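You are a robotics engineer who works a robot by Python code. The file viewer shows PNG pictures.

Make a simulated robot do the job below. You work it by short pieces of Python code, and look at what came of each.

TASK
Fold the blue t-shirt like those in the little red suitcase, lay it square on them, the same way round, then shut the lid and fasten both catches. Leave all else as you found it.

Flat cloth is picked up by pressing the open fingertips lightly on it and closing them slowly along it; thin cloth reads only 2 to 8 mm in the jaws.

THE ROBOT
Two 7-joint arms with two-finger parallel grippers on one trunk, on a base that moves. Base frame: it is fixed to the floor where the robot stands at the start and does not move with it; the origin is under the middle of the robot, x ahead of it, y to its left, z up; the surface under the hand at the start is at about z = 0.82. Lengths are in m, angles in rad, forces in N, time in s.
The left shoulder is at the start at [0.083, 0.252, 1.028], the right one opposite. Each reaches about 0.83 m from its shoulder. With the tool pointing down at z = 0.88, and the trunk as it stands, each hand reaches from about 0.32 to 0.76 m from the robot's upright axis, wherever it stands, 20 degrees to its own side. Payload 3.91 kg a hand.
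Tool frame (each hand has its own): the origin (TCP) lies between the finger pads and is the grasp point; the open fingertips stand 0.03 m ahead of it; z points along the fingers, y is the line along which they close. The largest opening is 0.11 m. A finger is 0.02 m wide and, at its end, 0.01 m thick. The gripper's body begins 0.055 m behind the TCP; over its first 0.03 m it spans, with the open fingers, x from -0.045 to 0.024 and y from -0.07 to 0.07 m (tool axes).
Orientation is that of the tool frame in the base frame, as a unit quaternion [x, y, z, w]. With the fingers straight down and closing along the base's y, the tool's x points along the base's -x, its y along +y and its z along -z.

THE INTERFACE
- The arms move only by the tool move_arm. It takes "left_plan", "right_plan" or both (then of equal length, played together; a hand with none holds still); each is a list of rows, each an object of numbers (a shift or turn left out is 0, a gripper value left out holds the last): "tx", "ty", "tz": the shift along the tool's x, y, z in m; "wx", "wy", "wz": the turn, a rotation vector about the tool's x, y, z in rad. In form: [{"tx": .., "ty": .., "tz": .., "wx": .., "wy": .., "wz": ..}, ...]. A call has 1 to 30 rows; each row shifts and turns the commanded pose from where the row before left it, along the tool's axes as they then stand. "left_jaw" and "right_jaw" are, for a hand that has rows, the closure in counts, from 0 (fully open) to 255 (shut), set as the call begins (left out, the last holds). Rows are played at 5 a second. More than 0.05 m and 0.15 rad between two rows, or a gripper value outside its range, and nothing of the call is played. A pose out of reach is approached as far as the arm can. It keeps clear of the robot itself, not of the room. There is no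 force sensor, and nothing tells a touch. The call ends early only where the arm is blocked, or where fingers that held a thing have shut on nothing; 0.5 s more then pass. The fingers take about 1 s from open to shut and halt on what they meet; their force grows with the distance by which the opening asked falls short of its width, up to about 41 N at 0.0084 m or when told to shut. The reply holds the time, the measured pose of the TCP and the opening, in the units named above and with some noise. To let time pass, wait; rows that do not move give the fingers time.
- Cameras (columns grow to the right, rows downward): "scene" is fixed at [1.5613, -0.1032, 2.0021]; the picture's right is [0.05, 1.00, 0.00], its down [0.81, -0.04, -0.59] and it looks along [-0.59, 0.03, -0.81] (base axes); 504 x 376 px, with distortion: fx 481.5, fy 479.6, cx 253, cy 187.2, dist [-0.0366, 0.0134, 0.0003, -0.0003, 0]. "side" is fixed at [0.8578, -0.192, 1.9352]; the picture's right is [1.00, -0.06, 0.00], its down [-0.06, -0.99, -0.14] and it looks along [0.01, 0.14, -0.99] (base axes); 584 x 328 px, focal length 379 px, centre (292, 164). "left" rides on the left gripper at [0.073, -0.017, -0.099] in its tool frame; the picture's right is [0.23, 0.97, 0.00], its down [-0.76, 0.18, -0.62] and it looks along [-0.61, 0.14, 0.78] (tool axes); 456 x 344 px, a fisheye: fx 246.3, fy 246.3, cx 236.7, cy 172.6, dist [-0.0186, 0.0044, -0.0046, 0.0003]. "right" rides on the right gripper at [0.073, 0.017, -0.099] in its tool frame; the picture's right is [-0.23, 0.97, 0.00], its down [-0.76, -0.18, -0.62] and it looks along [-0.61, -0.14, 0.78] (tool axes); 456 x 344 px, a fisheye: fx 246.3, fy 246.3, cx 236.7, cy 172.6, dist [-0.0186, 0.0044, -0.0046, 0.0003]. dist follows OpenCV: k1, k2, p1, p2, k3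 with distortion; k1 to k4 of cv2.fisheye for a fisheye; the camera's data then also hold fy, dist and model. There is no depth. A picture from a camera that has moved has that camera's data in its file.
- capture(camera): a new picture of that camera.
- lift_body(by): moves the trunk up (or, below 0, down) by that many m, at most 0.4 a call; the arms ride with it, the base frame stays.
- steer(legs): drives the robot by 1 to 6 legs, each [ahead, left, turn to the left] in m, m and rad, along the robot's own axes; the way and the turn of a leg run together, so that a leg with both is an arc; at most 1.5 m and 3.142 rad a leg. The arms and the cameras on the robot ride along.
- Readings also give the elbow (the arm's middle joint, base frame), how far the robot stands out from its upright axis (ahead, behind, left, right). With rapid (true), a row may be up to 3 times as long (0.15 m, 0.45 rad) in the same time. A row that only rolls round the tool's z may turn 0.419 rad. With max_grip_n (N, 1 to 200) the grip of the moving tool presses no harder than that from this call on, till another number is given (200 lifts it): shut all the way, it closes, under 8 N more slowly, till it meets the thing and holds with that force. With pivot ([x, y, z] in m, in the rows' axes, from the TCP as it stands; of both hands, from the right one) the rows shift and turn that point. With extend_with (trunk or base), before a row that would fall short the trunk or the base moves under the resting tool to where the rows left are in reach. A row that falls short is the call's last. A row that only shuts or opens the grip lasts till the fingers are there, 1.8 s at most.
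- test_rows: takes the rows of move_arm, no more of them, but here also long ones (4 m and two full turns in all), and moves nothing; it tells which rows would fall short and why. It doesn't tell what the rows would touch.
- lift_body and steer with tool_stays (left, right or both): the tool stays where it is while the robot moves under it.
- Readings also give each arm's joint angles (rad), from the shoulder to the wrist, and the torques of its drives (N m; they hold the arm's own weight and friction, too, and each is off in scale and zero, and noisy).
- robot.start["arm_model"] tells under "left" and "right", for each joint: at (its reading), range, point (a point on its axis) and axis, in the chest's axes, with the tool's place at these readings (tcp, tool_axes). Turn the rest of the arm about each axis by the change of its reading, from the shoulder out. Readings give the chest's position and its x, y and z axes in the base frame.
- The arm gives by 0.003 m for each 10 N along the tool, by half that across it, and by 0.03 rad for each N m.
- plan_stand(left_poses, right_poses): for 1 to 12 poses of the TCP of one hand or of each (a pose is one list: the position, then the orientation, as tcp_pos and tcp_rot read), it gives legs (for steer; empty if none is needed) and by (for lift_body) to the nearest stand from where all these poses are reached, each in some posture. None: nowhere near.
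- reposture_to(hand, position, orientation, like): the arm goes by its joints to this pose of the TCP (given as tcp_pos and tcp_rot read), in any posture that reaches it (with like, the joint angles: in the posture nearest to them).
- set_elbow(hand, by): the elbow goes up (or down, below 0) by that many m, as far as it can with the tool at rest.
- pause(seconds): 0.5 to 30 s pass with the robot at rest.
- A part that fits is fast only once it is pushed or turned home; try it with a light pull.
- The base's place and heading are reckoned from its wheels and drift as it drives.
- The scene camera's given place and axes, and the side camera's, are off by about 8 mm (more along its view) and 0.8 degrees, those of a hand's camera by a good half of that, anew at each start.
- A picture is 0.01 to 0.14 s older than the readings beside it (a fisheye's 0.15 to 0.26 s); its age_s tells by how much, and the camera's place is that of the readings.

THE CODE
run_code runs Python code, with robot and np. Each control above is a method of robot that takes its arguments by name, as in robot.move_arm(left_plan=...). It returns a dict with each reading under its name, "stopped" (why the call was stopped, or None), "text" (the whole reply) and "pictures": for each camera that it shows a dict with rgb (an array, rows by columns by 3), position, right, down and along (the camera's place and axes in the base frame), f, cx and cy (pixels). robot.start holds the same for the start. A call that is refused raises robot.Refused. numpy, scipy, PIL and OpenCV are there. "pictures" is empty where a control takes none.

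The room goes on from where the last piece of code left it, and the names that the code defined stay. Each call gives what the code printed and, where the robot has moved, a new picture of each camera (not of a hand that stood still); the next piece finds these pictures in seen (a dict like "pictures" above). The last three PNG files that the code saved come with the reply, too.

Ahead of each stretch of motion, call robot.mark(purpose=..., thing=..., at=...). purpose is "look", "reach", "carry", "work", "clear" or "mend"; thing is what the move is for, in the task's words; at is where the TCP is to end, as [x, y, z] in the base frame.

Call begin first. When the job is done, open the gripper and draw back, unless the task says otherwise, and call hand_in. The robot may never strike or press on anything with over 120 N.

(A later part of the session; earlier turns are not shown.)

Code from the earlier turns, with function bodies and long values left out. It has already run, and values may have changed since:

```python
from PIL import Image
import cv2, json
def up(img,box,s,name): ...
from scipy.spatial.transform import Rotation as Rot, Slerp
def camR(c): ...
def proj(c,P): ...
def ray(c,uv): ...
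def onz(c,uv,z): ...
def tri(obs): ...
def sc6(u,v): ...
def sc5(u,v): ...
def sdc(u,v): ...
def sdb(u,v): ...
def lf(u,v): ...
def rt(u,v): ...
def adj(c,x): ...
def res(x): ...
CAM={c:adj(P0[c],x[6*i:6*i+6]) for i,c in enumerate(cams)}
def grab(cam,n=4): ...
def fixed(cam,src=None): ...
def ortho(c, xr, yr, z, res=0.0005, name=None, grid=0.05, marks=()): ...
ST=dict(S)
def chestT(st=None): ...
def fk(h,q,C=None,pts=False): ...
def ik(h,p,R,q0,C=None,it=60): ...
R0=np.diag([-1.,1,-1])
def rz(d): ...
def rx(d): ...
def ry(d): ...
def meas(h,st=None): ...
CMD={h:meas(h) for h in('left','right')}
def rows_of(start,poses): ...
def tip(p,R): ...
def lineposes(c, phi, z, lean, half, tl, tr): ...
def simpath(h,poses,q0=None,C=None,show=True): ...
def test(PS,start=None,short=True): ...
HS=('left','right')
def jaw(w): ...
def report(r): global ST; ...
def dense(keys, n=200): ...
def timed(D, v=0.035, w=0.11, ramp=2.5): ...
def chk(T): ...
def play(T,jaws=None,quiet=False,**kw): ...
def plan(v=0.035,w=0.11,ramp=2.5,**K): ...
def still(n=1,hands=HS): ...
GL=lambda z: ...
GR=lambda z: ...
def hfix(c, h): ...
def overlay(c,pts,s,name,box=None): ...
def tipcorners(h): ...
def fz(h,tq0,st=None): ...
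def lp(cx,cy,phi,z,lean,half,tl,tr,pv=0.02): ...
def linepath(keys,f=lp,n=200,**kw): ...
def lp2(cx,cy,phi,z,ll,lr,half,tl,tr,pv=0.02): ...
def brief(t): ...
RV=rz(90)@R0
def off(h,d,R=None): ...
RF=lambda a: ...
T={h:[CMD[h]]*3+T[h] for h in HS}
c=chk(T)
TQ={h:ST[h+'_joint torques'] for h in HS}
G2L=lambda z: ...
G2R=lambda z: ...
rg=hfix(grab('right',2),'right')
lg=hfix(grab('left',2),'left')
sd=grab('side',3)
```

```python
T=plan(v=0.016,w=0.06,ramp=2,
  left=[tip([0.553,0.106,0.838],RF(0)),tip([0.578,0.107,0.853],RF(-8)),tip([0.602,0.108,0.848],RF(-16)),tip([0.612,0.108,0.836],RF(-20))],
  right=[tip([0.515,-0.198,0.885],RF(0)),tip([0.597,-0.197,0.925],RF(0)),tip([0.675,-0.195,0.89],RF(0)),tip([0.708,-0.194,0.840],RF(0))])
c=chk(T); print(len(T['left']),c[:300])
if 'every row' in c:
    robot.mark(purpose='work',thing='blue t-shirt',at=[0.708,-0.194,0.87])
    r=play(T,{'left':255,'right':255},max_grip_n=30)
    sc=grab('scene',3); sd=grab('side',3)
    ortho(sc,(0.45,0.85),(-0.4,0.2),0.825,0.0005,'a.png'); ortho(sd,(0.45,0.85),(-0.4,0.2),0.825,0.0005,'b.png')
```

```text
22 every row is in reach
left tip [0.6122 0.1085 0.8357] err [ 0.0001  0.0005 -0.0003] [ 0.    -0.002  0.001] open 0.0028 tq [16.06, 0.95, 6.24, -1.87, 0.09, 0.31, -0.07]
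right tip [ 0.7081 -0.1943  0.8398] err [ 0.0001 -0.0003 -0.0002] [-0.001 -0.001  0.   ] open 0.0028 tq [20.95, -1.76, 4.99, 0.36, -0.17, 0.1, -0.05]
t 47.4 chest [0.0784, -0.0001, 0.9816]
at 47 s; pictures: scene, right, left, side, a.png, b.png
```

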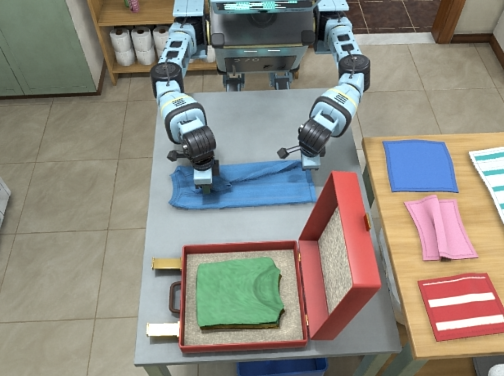

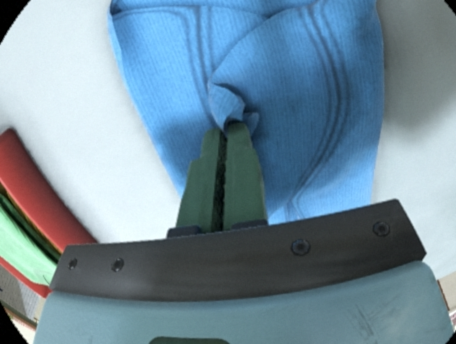

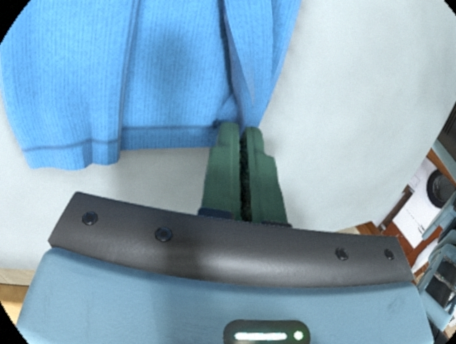

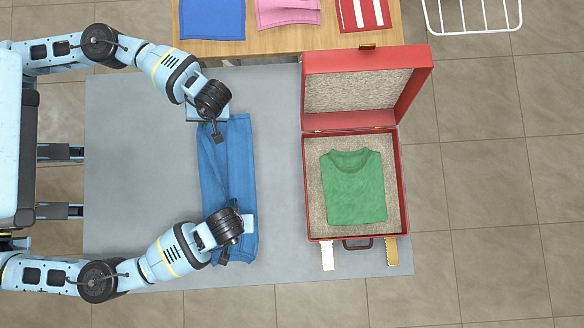

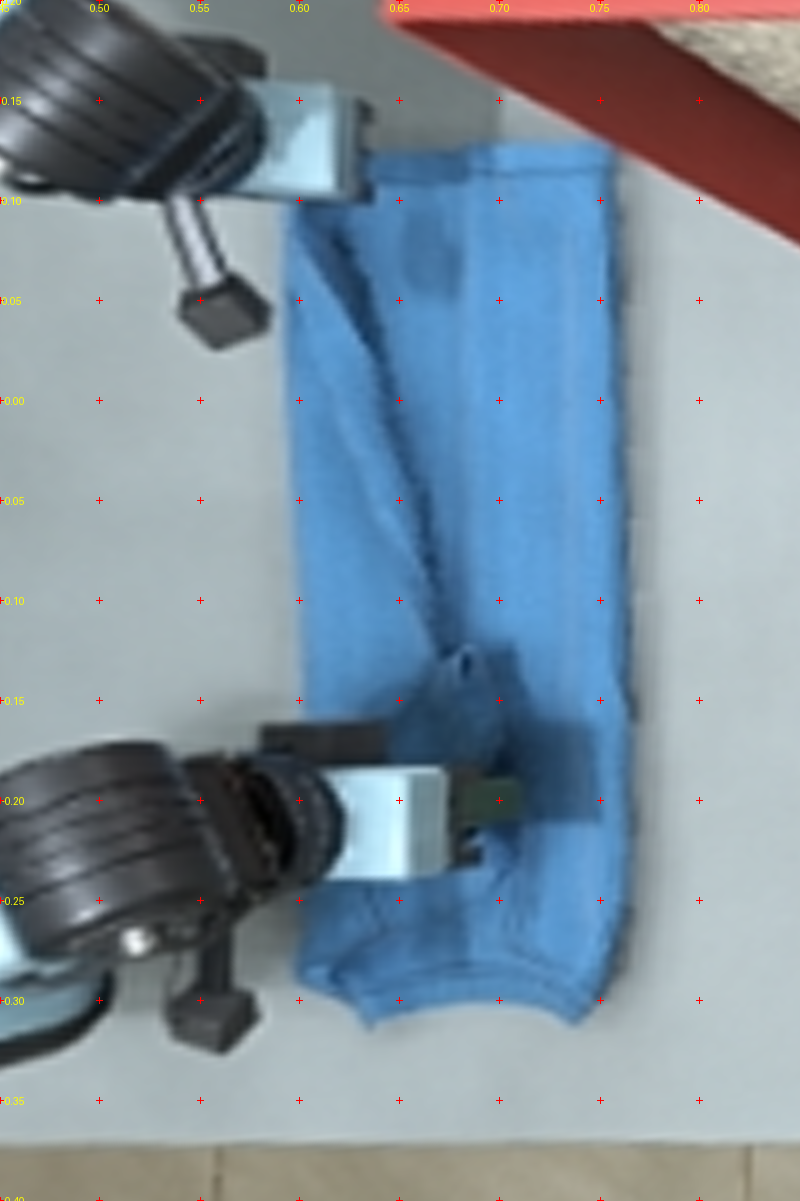

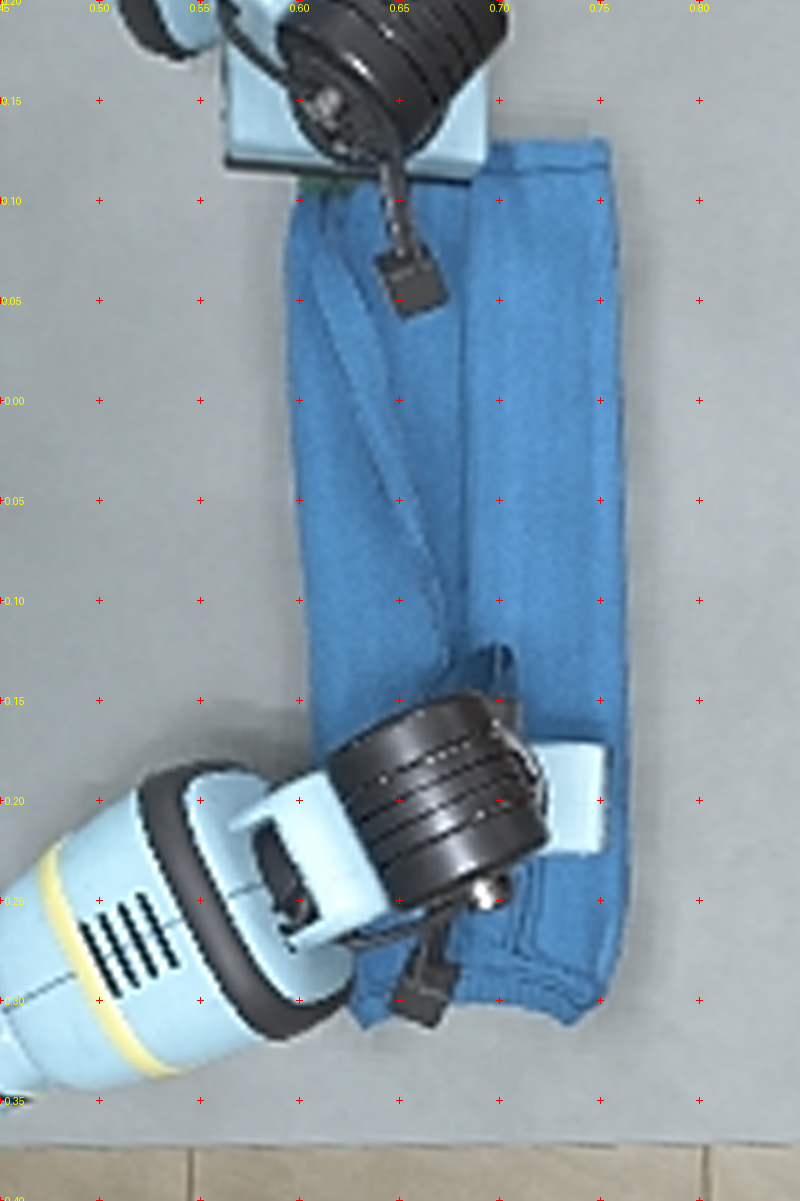

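```python
rg=hfix(grab('right',3),'right'); lg=hfix(grab('left',3),'left')
overlay(rg,[],4,'a.png',box=(90,0,400,240)); overlay(lg,[],4,'b.png',box=(0,0,330,200))
up(sc['rgb'],(160,140,330,220),8,'c.png')
```

```text
at 47 s; pictures: a.png, b.png, c.png
```

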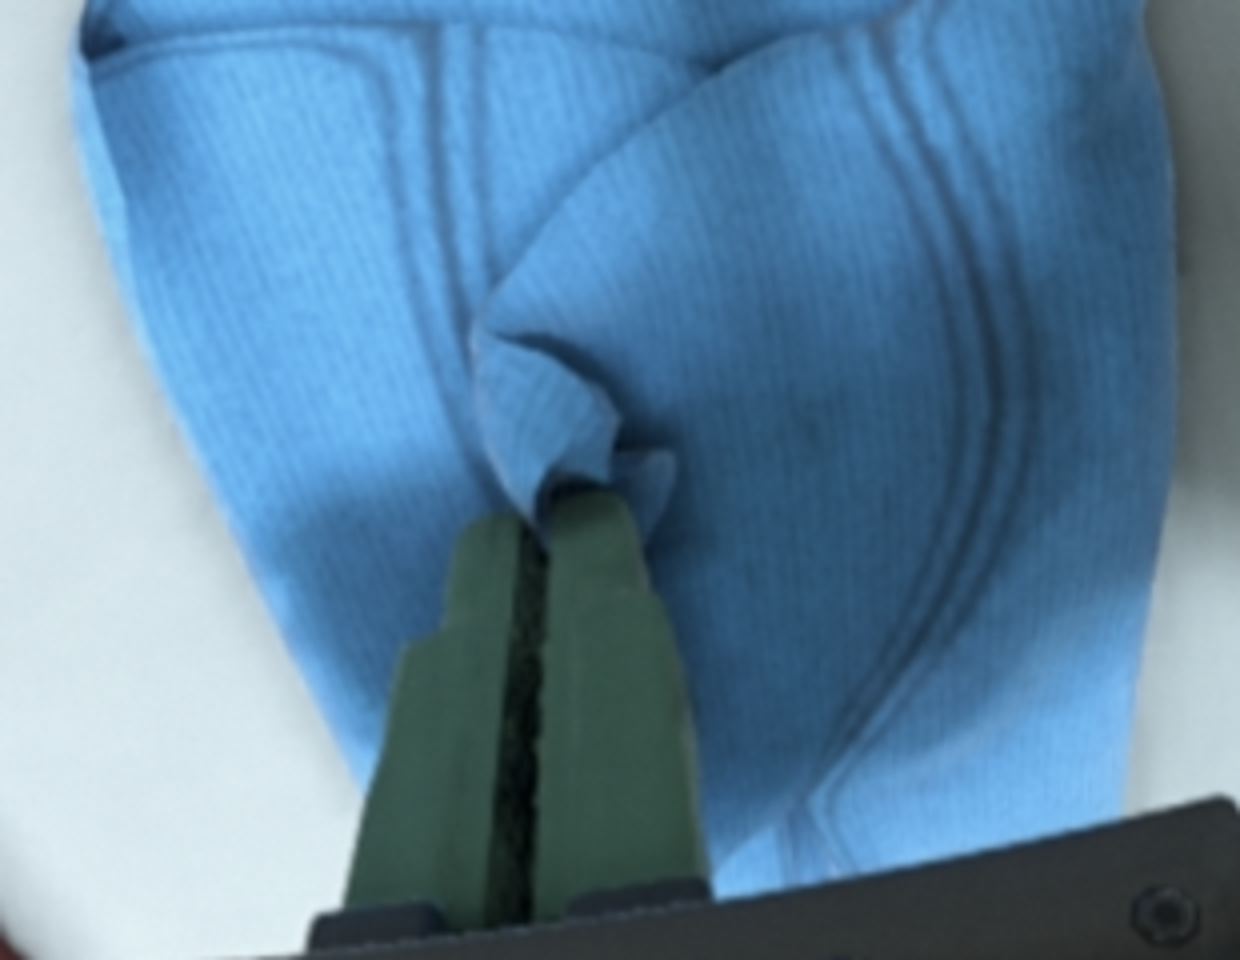

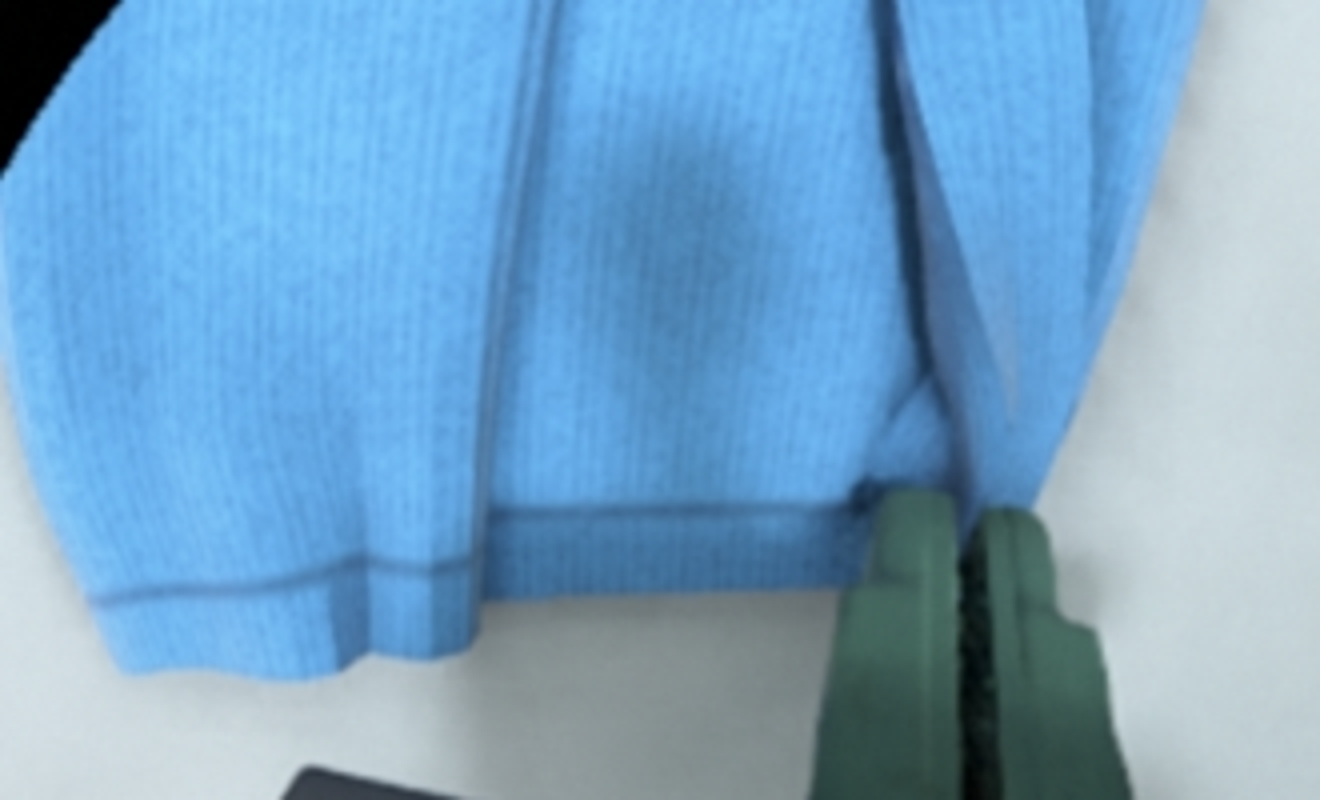

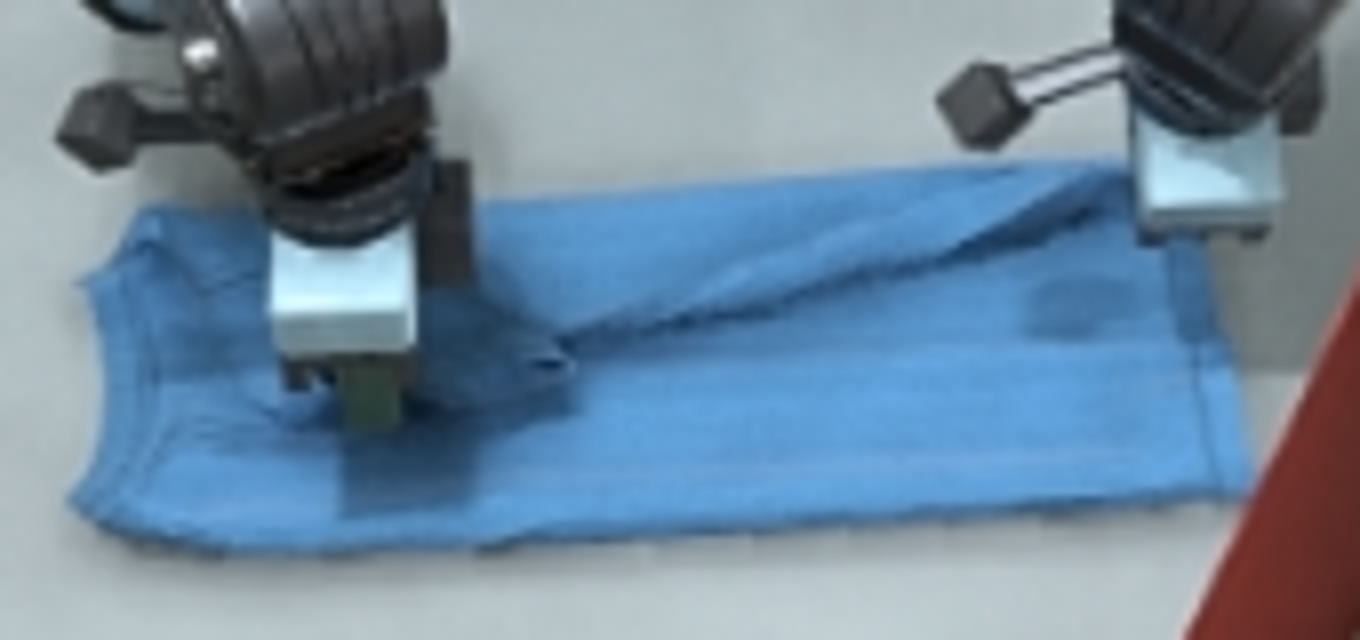

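```python
r=play(plan(v=0.008,ramp=1,left=[tip([0.609,0.108,0.836],RF(-20))],right=[tip([0.696,-0.194,0.839],RF(0))]),quiet=True)
T=plan(v=0.025,left=[tip([0.622,0.110,0.865],RF(-14)),tip([0.60,0.14,0.93],RF(0))],right=[tip([0.705,-0.194,0.87],RF(2)),tip([0.60,-0.22,0.94],RF(0))])
T={h:[CMD[h]]*2+T[h] for h in HS}
c=chk(T); print(len(T['left']),c[:300])
if 'every row' in c:
    robot.mark(purpose='clear',thing='blue t-shirt',at=[0.60,-0.22,0.97])
    r=play(T,{'left':jaw(0.036),'right':jaw(0.036)})
    sc=grab('scene',3); sd=grab('side',3)
    ortho(sc,(0.45,0.85),(-0.4,0.2),0.825,0.0005,'a.png'); ortho(sd,(0.45,0.85),(-0.4,0.2),0.825,0.0005,'b.png')
```

```text
11 every row is in reach
left tip [0.6001 0.1412 0.9292] err [ 0.0001  0.0012 -0.0008] [-0.001 -0.001 -0.001] open 0.0356 tq [13.99, -0.41, 8.49, -3.24, 0.08, -0.02, -0.16]
right tip [ 0.6004 -0.2196  0.9397] err [ 0.0003  0.0004 -0.0003] [-0.001 -0.004  0.   ] open 0.0358 tq [17.39, -2.69, 7.26, -0.44, -0.01, -0.04, -0.15]
t 51.6 chest [0.0785, 0.0, 0.9817]
at 52 s; pictures: scene, right, left, side, a.png, b.png
```

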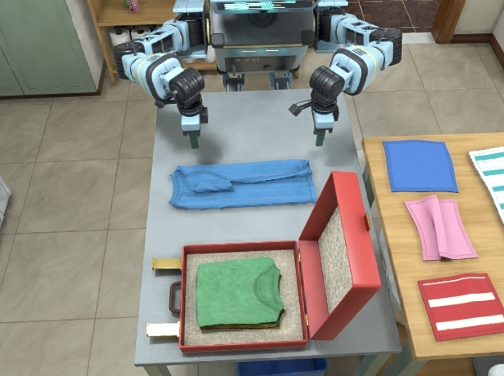

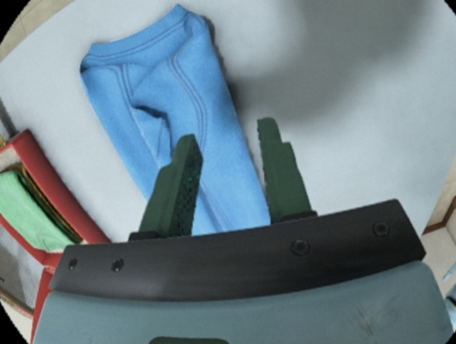

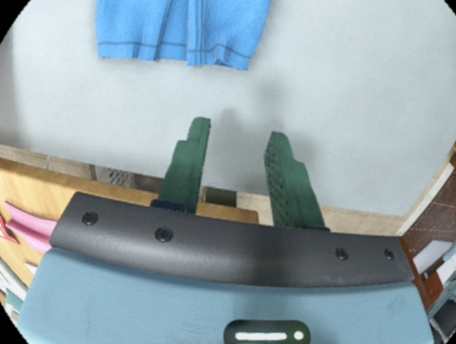

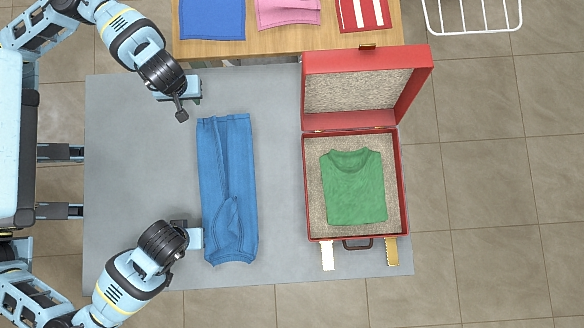

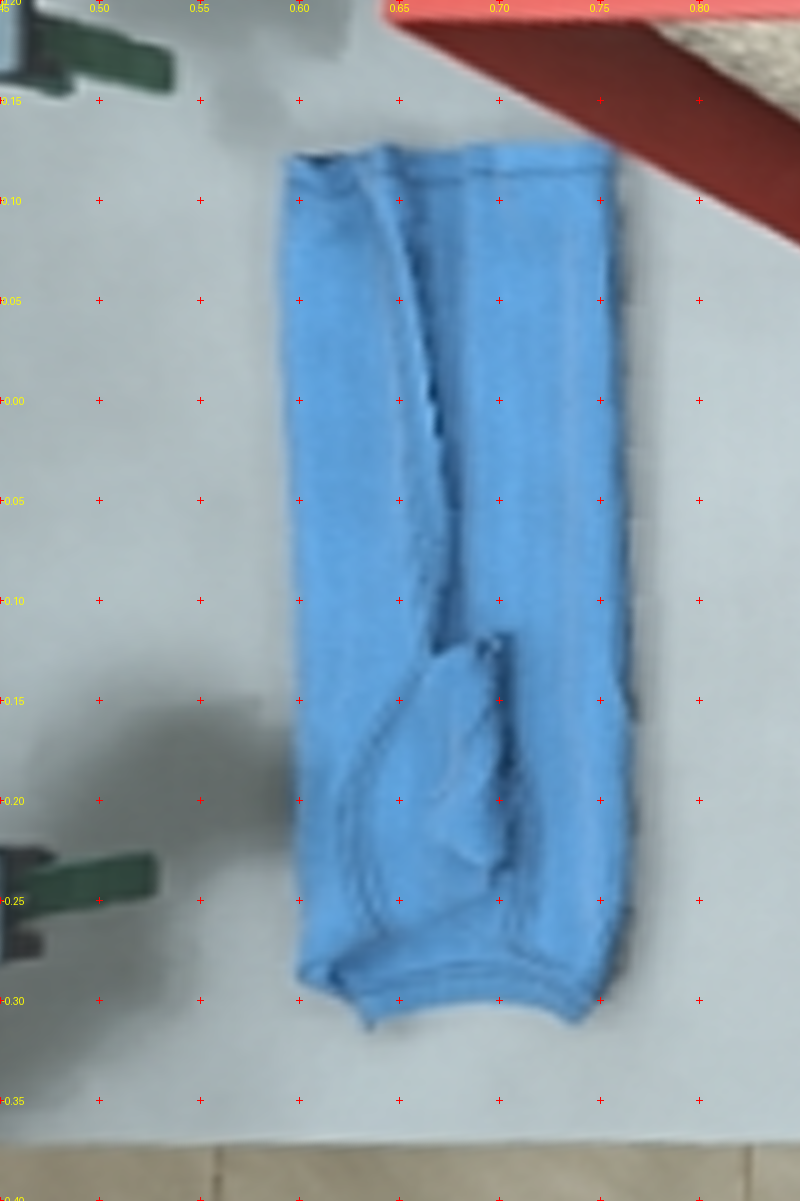

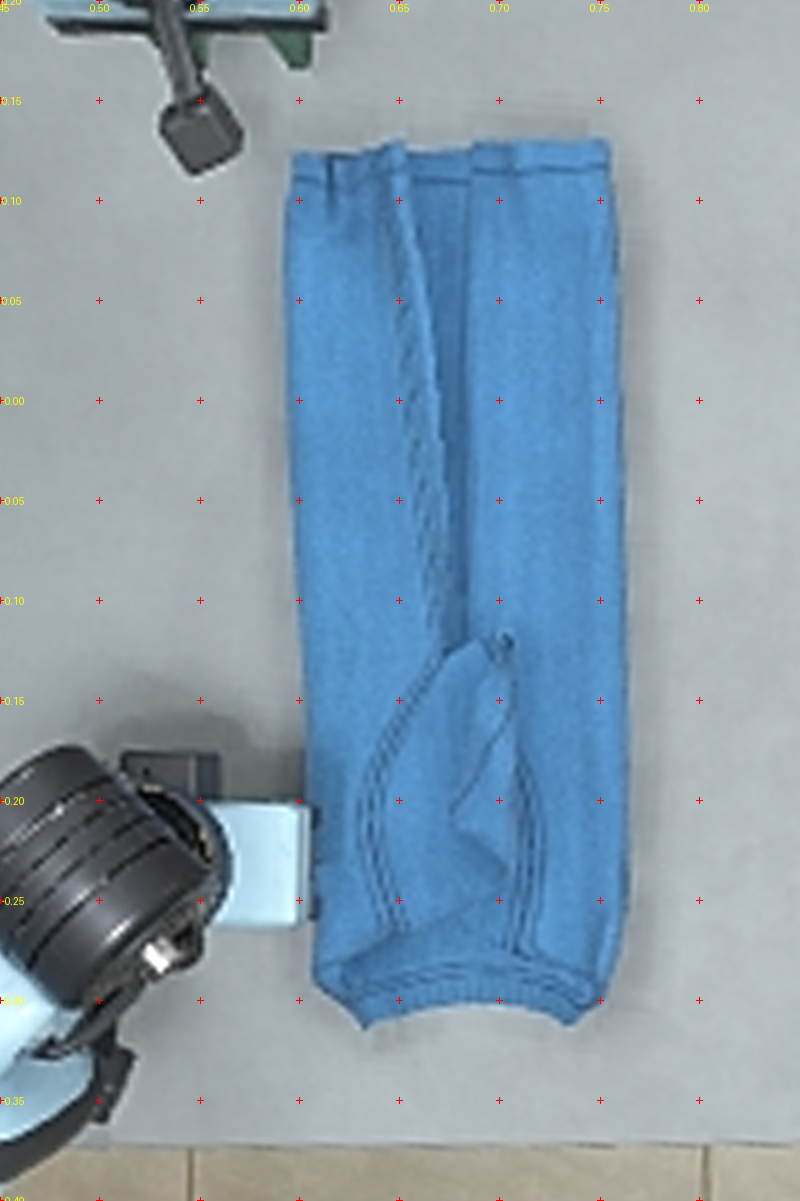

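```python
def pl(P): return [float(a) for a in np.r_[P[0],Rot.from_matrix(P[1]).as_quat()]]
def sp(cx,y,z,lean,half,tilt=13,pv=0.03,yaw=0):
    # two pinches side by side for a robot that faces +y; lean>0: fingers point to +y
    B=rz(yaw); u=B@np.array([1.,0,0]); c=np.array([cx,y,z])
    RL=B@rx(lean)@ry(-tilt)@rz(180)@R0; RR=B@rx(lean)@ry(tilt)@rz(180)@R0
    return (c-half*u-pv*RL[:,2],RL),(c+half*u-pv*RR[:,2],RR)
print(sp(0.678,0.1,0.82,10,0.055))
def stand(PS):
    r=robot.plan_stand(left_poses=[pl(p[0]) for p in PS],right_poses=[pl(p[1]) for p in PS]); return r['text'].replace('\n',' ')
for yh in(0.05,0.10,0.13,0.16,0.2):
    print(yh,stand([sp(0.678,yh,0.822,0,0.055)]))
print(stand([sp(0.678,0.10,0.822,0,0.055),sp(0.678,-0.27,0.845,15,0.055)]))
for yh in(0.05,0.10,0.13,0.16,0.2):
    print('case',yh,stand([sp(1.044,yh,0.87,0,0.055)]))
for z in(0,0.1,0.2,0.3,0.4): print(z,onz(CAM['scene'],[(237,362),(328,358),(240,376)],z)[:,:2].round(3).tolist())
```

```text
((array([0.6163, 0.0949, 0.8488]), array([[ 0.9744, -0.    ,  0.225 ],
       [-0.0391, -0.9848,  0.1692],
       [ 0.2215, -0.1736, -0.9596]])), (array([0.7397, 0.0949, 0.8488]), array([[ 0.9744, -0.    , -0.225 ],
       [ 0.0391, -0.9848,  0.1692],
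       [-0.2215, -0.1736, -0.9596]])))
0.05 legs: [[0.6, -0.45, 0.0], [0.0, 0.0, 1.571]] by: 0.1
0.1 legs: [[0.675, -0.45, 0.0], [0.0, 0.0, 1.571]] by: 0.1
0.13 legs: [[0.675, -0.45, 0.0], [0.0, 0.0, 1.571]] by: 0.1
0.16 legs: [[0.675, -0.45, 0.0], [0.0, 0.0, 1.571]] by: 0.1
0.2 legs: [[0.675, -0.45, 0.0], [0.0, 0.0, 1.571]] by: 0.1
legs: None by: None
case 0.05 legs: [[0.825, -0.45, 0.0], [0.0, 0.0, 1.571]] by: 0.1
case 0.1 legs: [[0.825, -0.45, 0.0], [0.0, 0.0, 1.571]] by: 0.1
case 0.13 legs: None by: None
case 0.16 legs: None by: None
case 0.2 legs: None by: None
0 [[0.975, -0.138], [0.977, 0.237], [1.031, -0.127]]
0.1 [[1.004, -0.136], [1.006, 0.22], [1.057, -0.126]]
0.2 [[1.033, -0.134], [1.035, 0.203], [1.083, -0.124]]
0.3 [[1.062, -0.132], [1.064, 0.186], [1.11, -0.123]]
0.4 [[1.091, -0.13], [1.092, 0.17], [1.136, -0.122]]
at 52 s; pictures: scene, side
```

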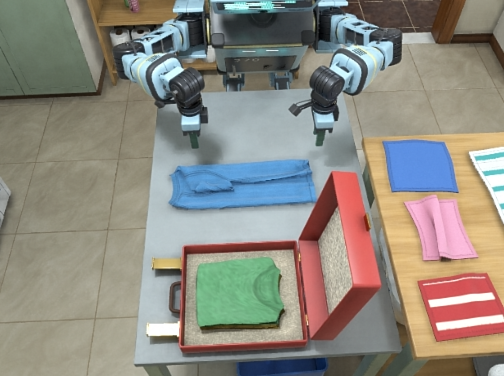

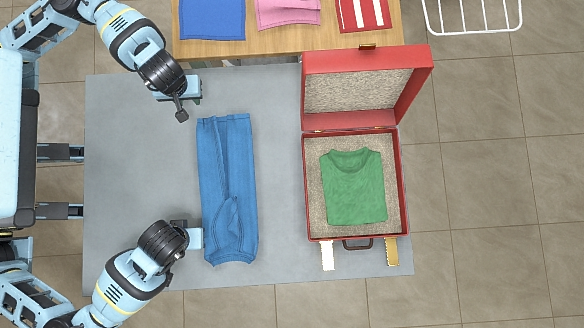

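```python
def spr(d,lat,z,lean,half,tilt=13,pv=0.03):
    # same as sp, but for the robot as it stands now (facing +x)
    M=rz(-90); return tuple((M@p,M@R) for p,R in sp(-lat,d,z,lean,half,tilt,pv))
def full(t): return ' | '.join(l[:5]+l.split('; with ext')[0].split('fall short')[-1][:190] for l in t.split('\n'))
for tilt in(8,13,18):
    print('tilt',tilt,full(test([spr(0.55,0,0.9,0,0.055,tilt)],short=False)))
for d,le in((0.66,0),(0.69,0),(0.72,0),(0.42,15),(0.38,15),(0.34,15),(0.38,0),(0.34,0),(0.30,0),(0.26,0)):
    print(d,le,full(test([spr(0.55,0,0.92,0,0.055,16),spr(d,0,0.83,le,0.055,16)],short=False)))
```

```text
tilt 8 everyevery row is in reach
tilt 13 everyevery row is in reach
tilt 18 everyevery row is in reach
0.66 0 everyevery row is in reach
0.69 0 everyevery row is in reach
0.72 0 everyevery row is in reach
0.42 15 everyevery row is in reach
0.38 15 everyevery row is in reach
0.34 15 left : row 2 (row 2: joint 4 at its end (1 is at the shoulder); short by 0.013 m and 0.017 rad; the last pose is in reach with the trunk moved by 0.15 m | right: row 2 (row 2: joint 4 at its end (1 is at the shoulder); short by 0.013 m and 0.017 rad; the last pose is in reach with the trunk moved by 0.15 m
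0.38 0 everyevery row is in reach
0.34 0 everyevery row is in reach
0.3 0 everyevery row is in reach
0.26 0 left : row 2 (row 2: joint 4 at its end (1 is at the shoulder); short by 0.037 m and 0.0 rad; the last pose is in reach with the trunk moved by 0.2 m | right: row 2 (row 2: joint 4 at its end (1 is at the shoulder); short by 0.036 m and 0.0 rad; the last pose is in reach with the trunk moved by 0.2 m
at 52 s; pictures: scene, side
```

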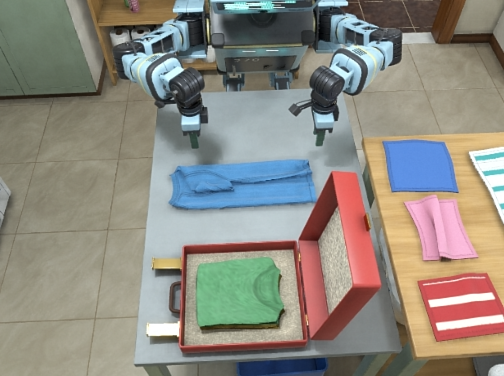

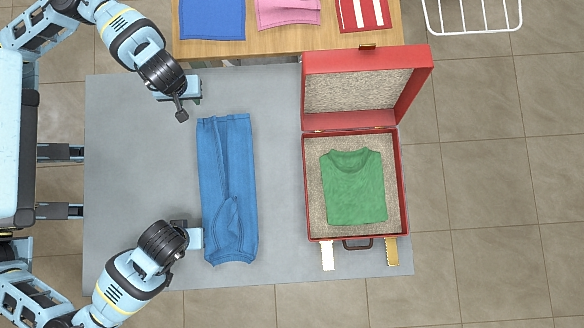

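```python
robot.mark(purpose='reach',thing='blue t-shirt',at=[0.678,0.10,0.85])
P=spr(0.56,0,0.94,0,0.056,12)
T=plan(v=0.04,left=[P[0]],right=[P[1]])
c=chk(T); print(c)
if 'every row' in c:
    r=play(T,{'left':jaw(0.04),'right':jaw(0.04)})
    R_=0.40
    r=robot.steer(legs=[[-0.09,-0.32,0.0],[0.0,-R_*np.pi/4,np.pi/4]])
    ST.update({k:v for k,v in r.items() if k!='pictures'}); print(r['text'])
```

```text
every row is in reach
left tip [0.5601 0.0563 0.9394] err [ 0.0001  0.0004 -0.0006] [-0.002 -0.001  0.   ] open 0.0396 tq [13.94, 1.6, 9.15, -2.91, 0.13, -0.36, -0.1]
right tip [ 0.5604 -0.0555  0.9401] err [0.0004 0.0005 0.0002] [-0.001 -0.001 -0.002] open 0.0398 tq [17.11, -1.56, 7.72, -0.42, 0.03, 0.25, -0.14]
t 53.5 chest [0.0783, -0.0001, 0.9818]
time_s: 59.8
left_tcp_pos: [0.376, -0.1698, 0.9686]
left_tcp_rot: [0.922, -0.373, 0.098, 0.039]
left_opening: 0.0396
left_joint angles: [2.602, 0.393, -1.574, 1.429, -1.138, 1.573, -0.494]
left_joint torques: [13.71, 0.92, 8.8, -3.11, 0.14, -0.26, -0.1]
left_elbow: [0.05, -0.0919, 1.0881]
right_tcp_pos: [0.4663, -0.2566, 0.9693]
right_tcp_rot: [0.922, -0.373, -0.096, -0.04]
right_opening: 0.0398
right_joint angles: [2.499, 0.38, -1.414, 1.426, 1.888, -1.672, -0.452]
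right_joint torques: [17.23, -1.78, 7.57, -0.55, -0.01, 0.2, -0.11]
right_elbow: [0.561, -0.571, 1.0609]
trunk travel left (down, up): [-0.228, 0.286]
robot x, y, heading: [0.0318, -0.6181, 0.805]
stands out: [0.62, 0.32, 0.42, 0.42]
chest position: [0.0868, -0.5603, 0.982]
chest axes: [[0.552, 0.5716, -0.6072], [-0.7193, 0.6947, 0.0001], [0.4218, 0.4367, 0.7946]]
at 60 s; pictures: scene, right, left, side
```

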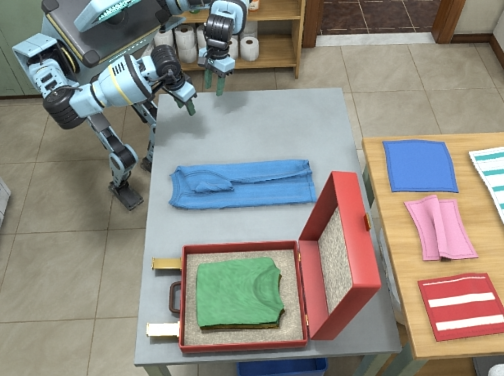

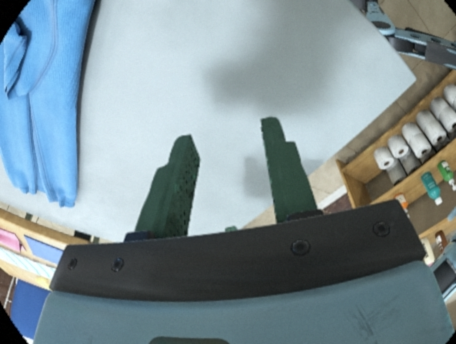

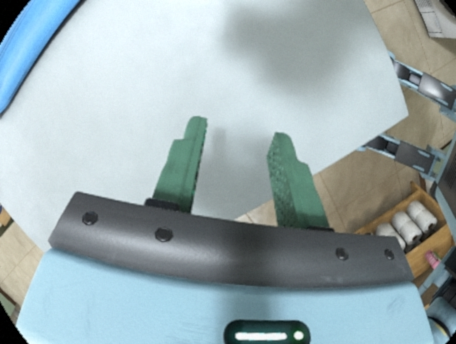

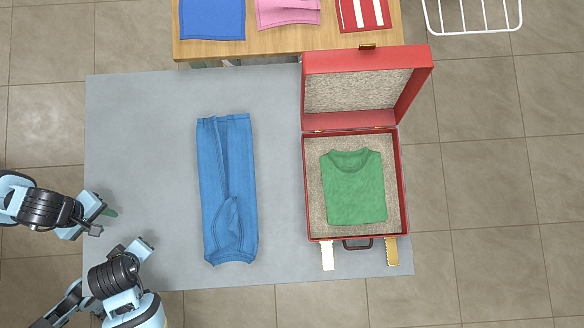

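```python
def base(): return np.array(ST['robot x, y, heading'],float)
def resync():
    for h in HS: CMD[h]=meas(h)
th=(np.pi/2-base()[2])/1.02
r=robot.steer(legs=[[0.0,-0.40*th,th],[0.118,-0.362,0.0]])
ST.update({k:v for k,v in r.items() if k!='pictures'}); resync(); report(r); print(base(),ST['stands out'])
rg=hfix(grab('right',2),'right'); lg=hfix(grab('left',2),'left'); sd=grab('side',3); sc=grab('scene',3)
ortho(lg,(0.45,0.95),(-0.4,0.2),0.825,0.0005,'a.png'); ortho(rg,(0.45,0.95),(-0.4,0.2),0.825,0.0005,'b.png')
overlay(sc,tipcorners('left')+tipcorners('right'),8,'c.png',box=(150,100,300,220))
```

```text
left tip [ 0.6114 -0.0484  0.9395] err [0. 0. 0.] [0. 0. 0.] open 0.0396 tq [13.47, 1.51, 9.21, -2.51, 0.1, -0.39, -0.08]
right tip [ 0.7239 -0.0473  0.9401] err [0. 0. 0.] [0. 0. 0.] open 0.0398 tq [17.47, -2.34, 7.3, -0.95, -0.03, 0.18, -0.1]
t 66.3 chest [0.6702, -0.5301, 0.9819]
[ 0.6692 -0.6101  1.573 ] [0.62, 0.32, 0.42, 0.42]
at 66 s; pictures: scene, right, left, side, a.png, b.png, c.png
```

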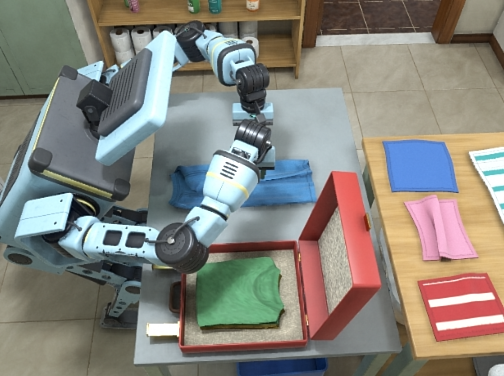

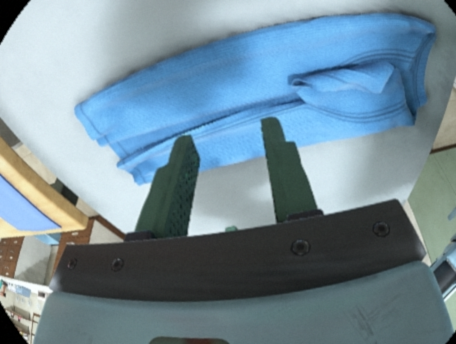

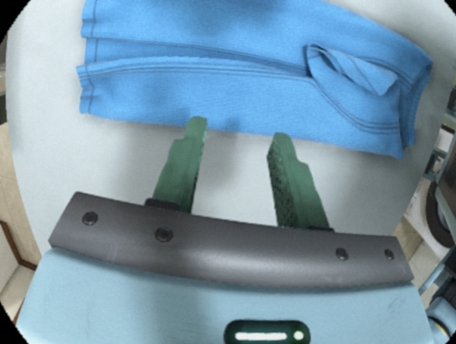

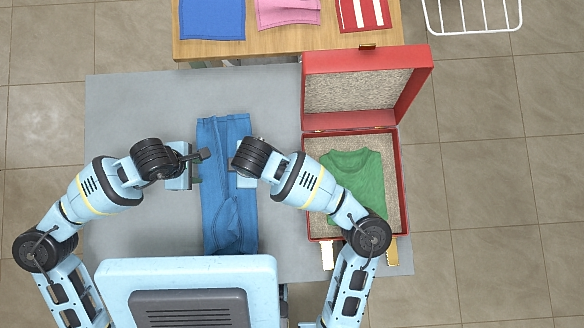

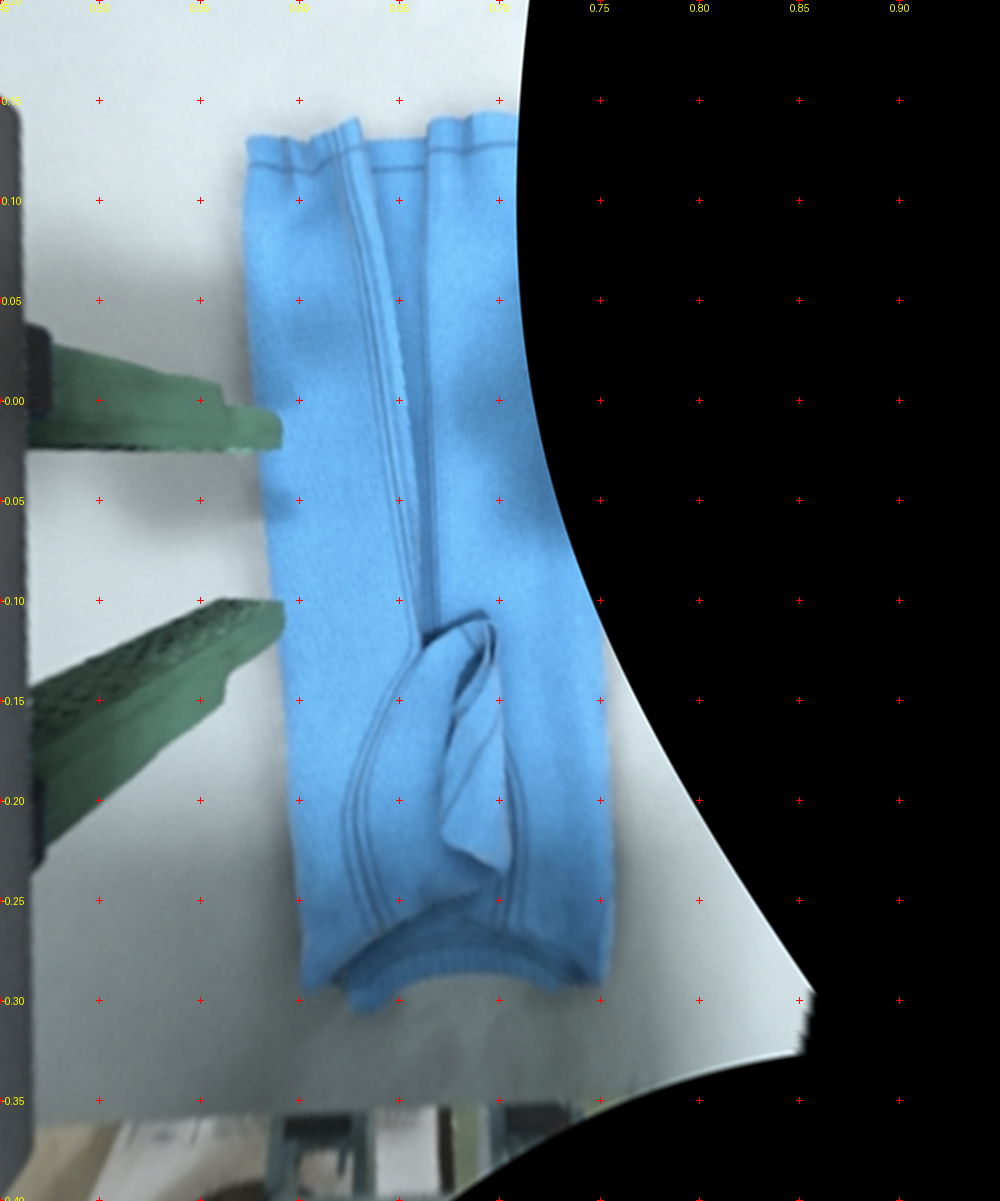

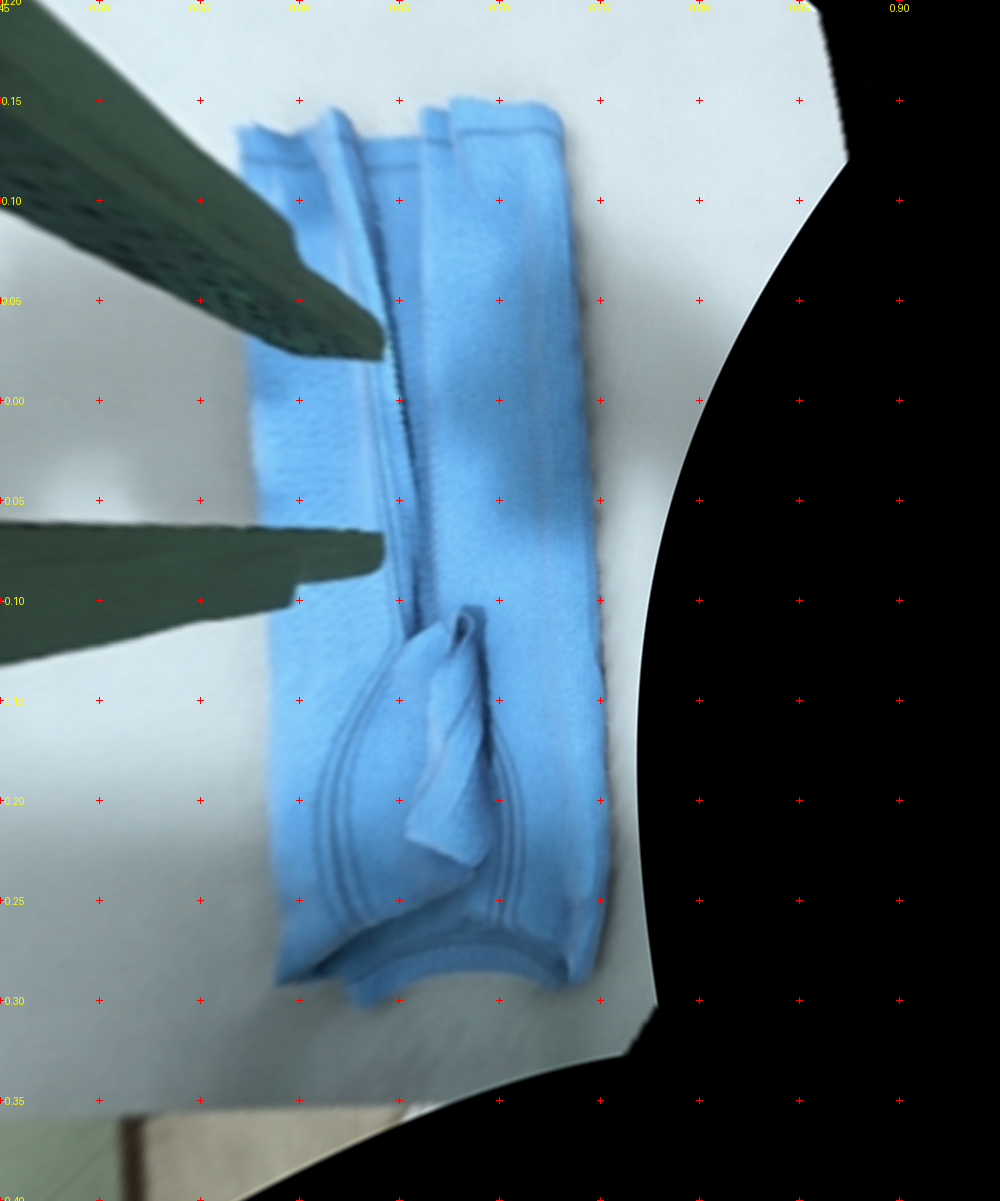

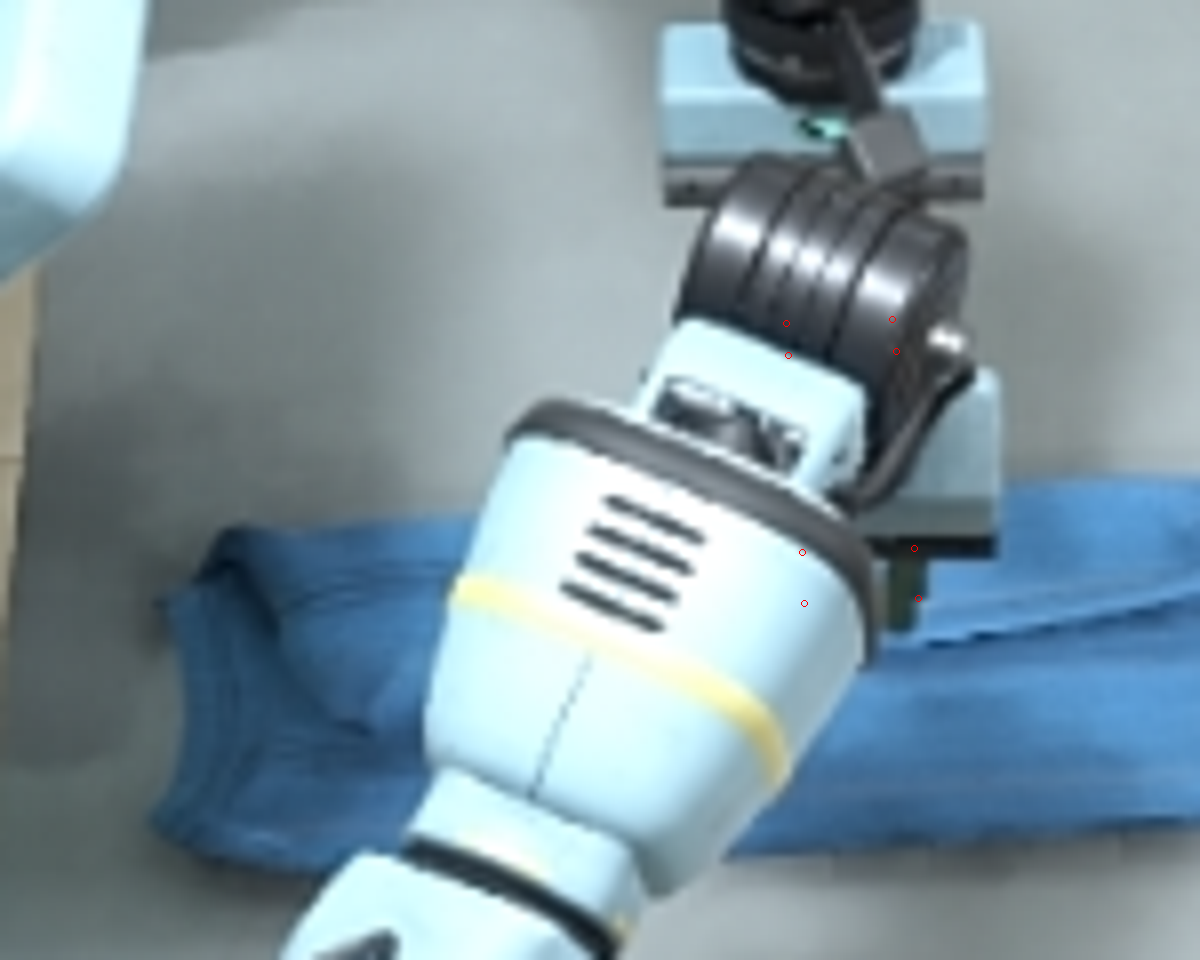

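```python
G3=lambda z: sp(0.6545,0.101,z,0,0.052,13,yaw=3)
K=[sp(0.66,0.055,0.905,0,0.054,13,yaw=2),G3(0.845),G3(0.8245)]
T=plan(v=0.025,ramp=3.5,left=[k[0] for k in K],right=[k[1] for k in K])
c=chk(T); print(len(T['left']),c[:400])
if 'every row' in c:
    r=play(T)
```

```text
12 right hand would fall short: row 9 (row 9: the arm is stretched; short by 0.004 m and 0.0 rad; another posture of the arm reaches the last pose; with extend_with the robot looks for a place from which the rows are in reach)
at 66 s; pictures: scene, side
```

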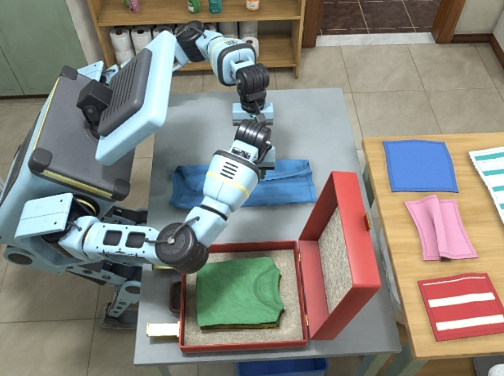

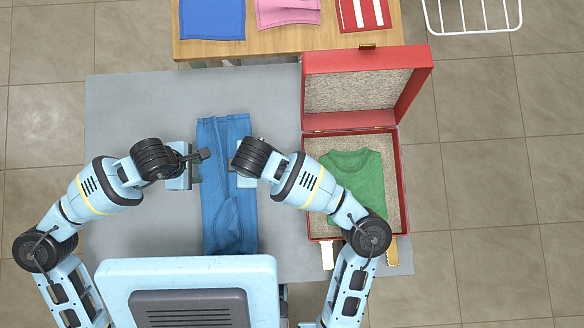

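```python
G3=lambda z: sp(0.6545,0.099,z,0,0.050,17,yaw=3)
K=[sp(0.66,0.05,0.90,3,0.053,16,yaw=2),sp(0.6545,0.098,0.845,1.5,0.050,17,yaw=3),G3(0.8245)]
T=plan(v=0.025,ramp=3.5,left=[k[0] for k in K],right=[k[1] for k in K])
c=chk(T); print(len(T['left']),c[:400])
if 'every row' in c:
    r=play(T)
```

```text
12 every row is in reach
left tip [0.605  0.0963 0.8255] err [ 0.0003 -0.0001  0.0009] [ 0.002 -0.005  0.001] open 0.0398 tq [15.64, 1.13, 5.59, -0.56, 0.1, -0.21, -0.03]
right tip [0.7046 0.1012 0.8253] err [ 0.0001 -0.0004  0.0008] [-0.    -0.004  0.   ] open 0.0398 tq [20.87, -1.55, 2.72, 1.57, 0.05, 0.05, -0.06]
t 69.2 chest [0.6701, -0.5304, 0.9829]
at 69 s; pictures: scene, right, left, side
```

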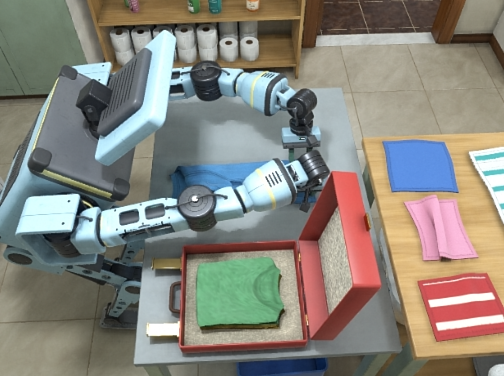

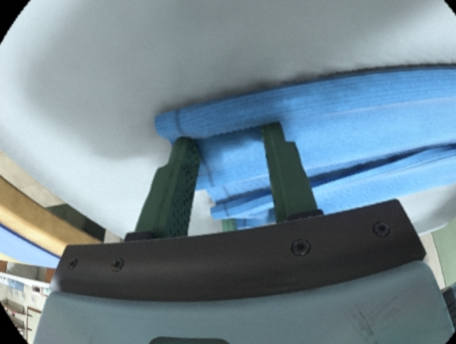

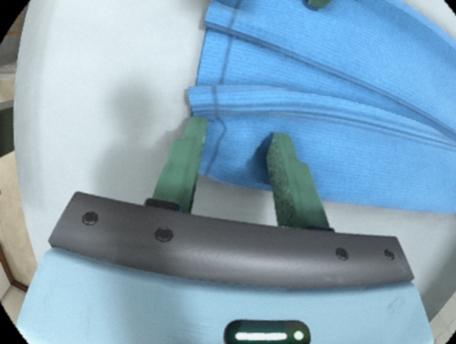

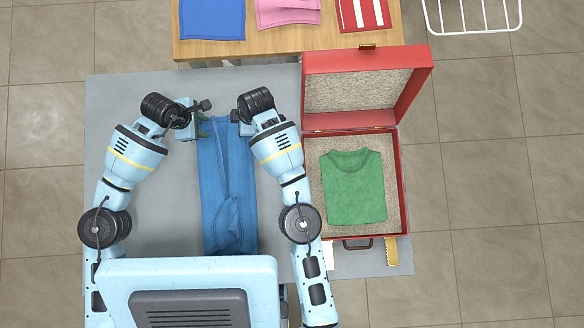

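```python
rg=hfix(grab('right',3),'right'); lg=hfix(grab('left',3),'left')
overlay(rg,tipcorners('right'),6,'a.png',box=(140,70,340,240)); overlay(lg,tipcorners('left'),6,'b.png',box=(150,50,350,220))
print(onz(lg,[(198,80),(205,175),(189,90),(205,25)],0.824))
```

```text
[[0.6336 0.1302 0.824 ]
 [0.5758 0.112  0.824 ]
 [0.6265 0.134  0.824 ]
 [0.6676 0.1351 0.824 ]]
at 69 s; pictures: a.png, b.png
```

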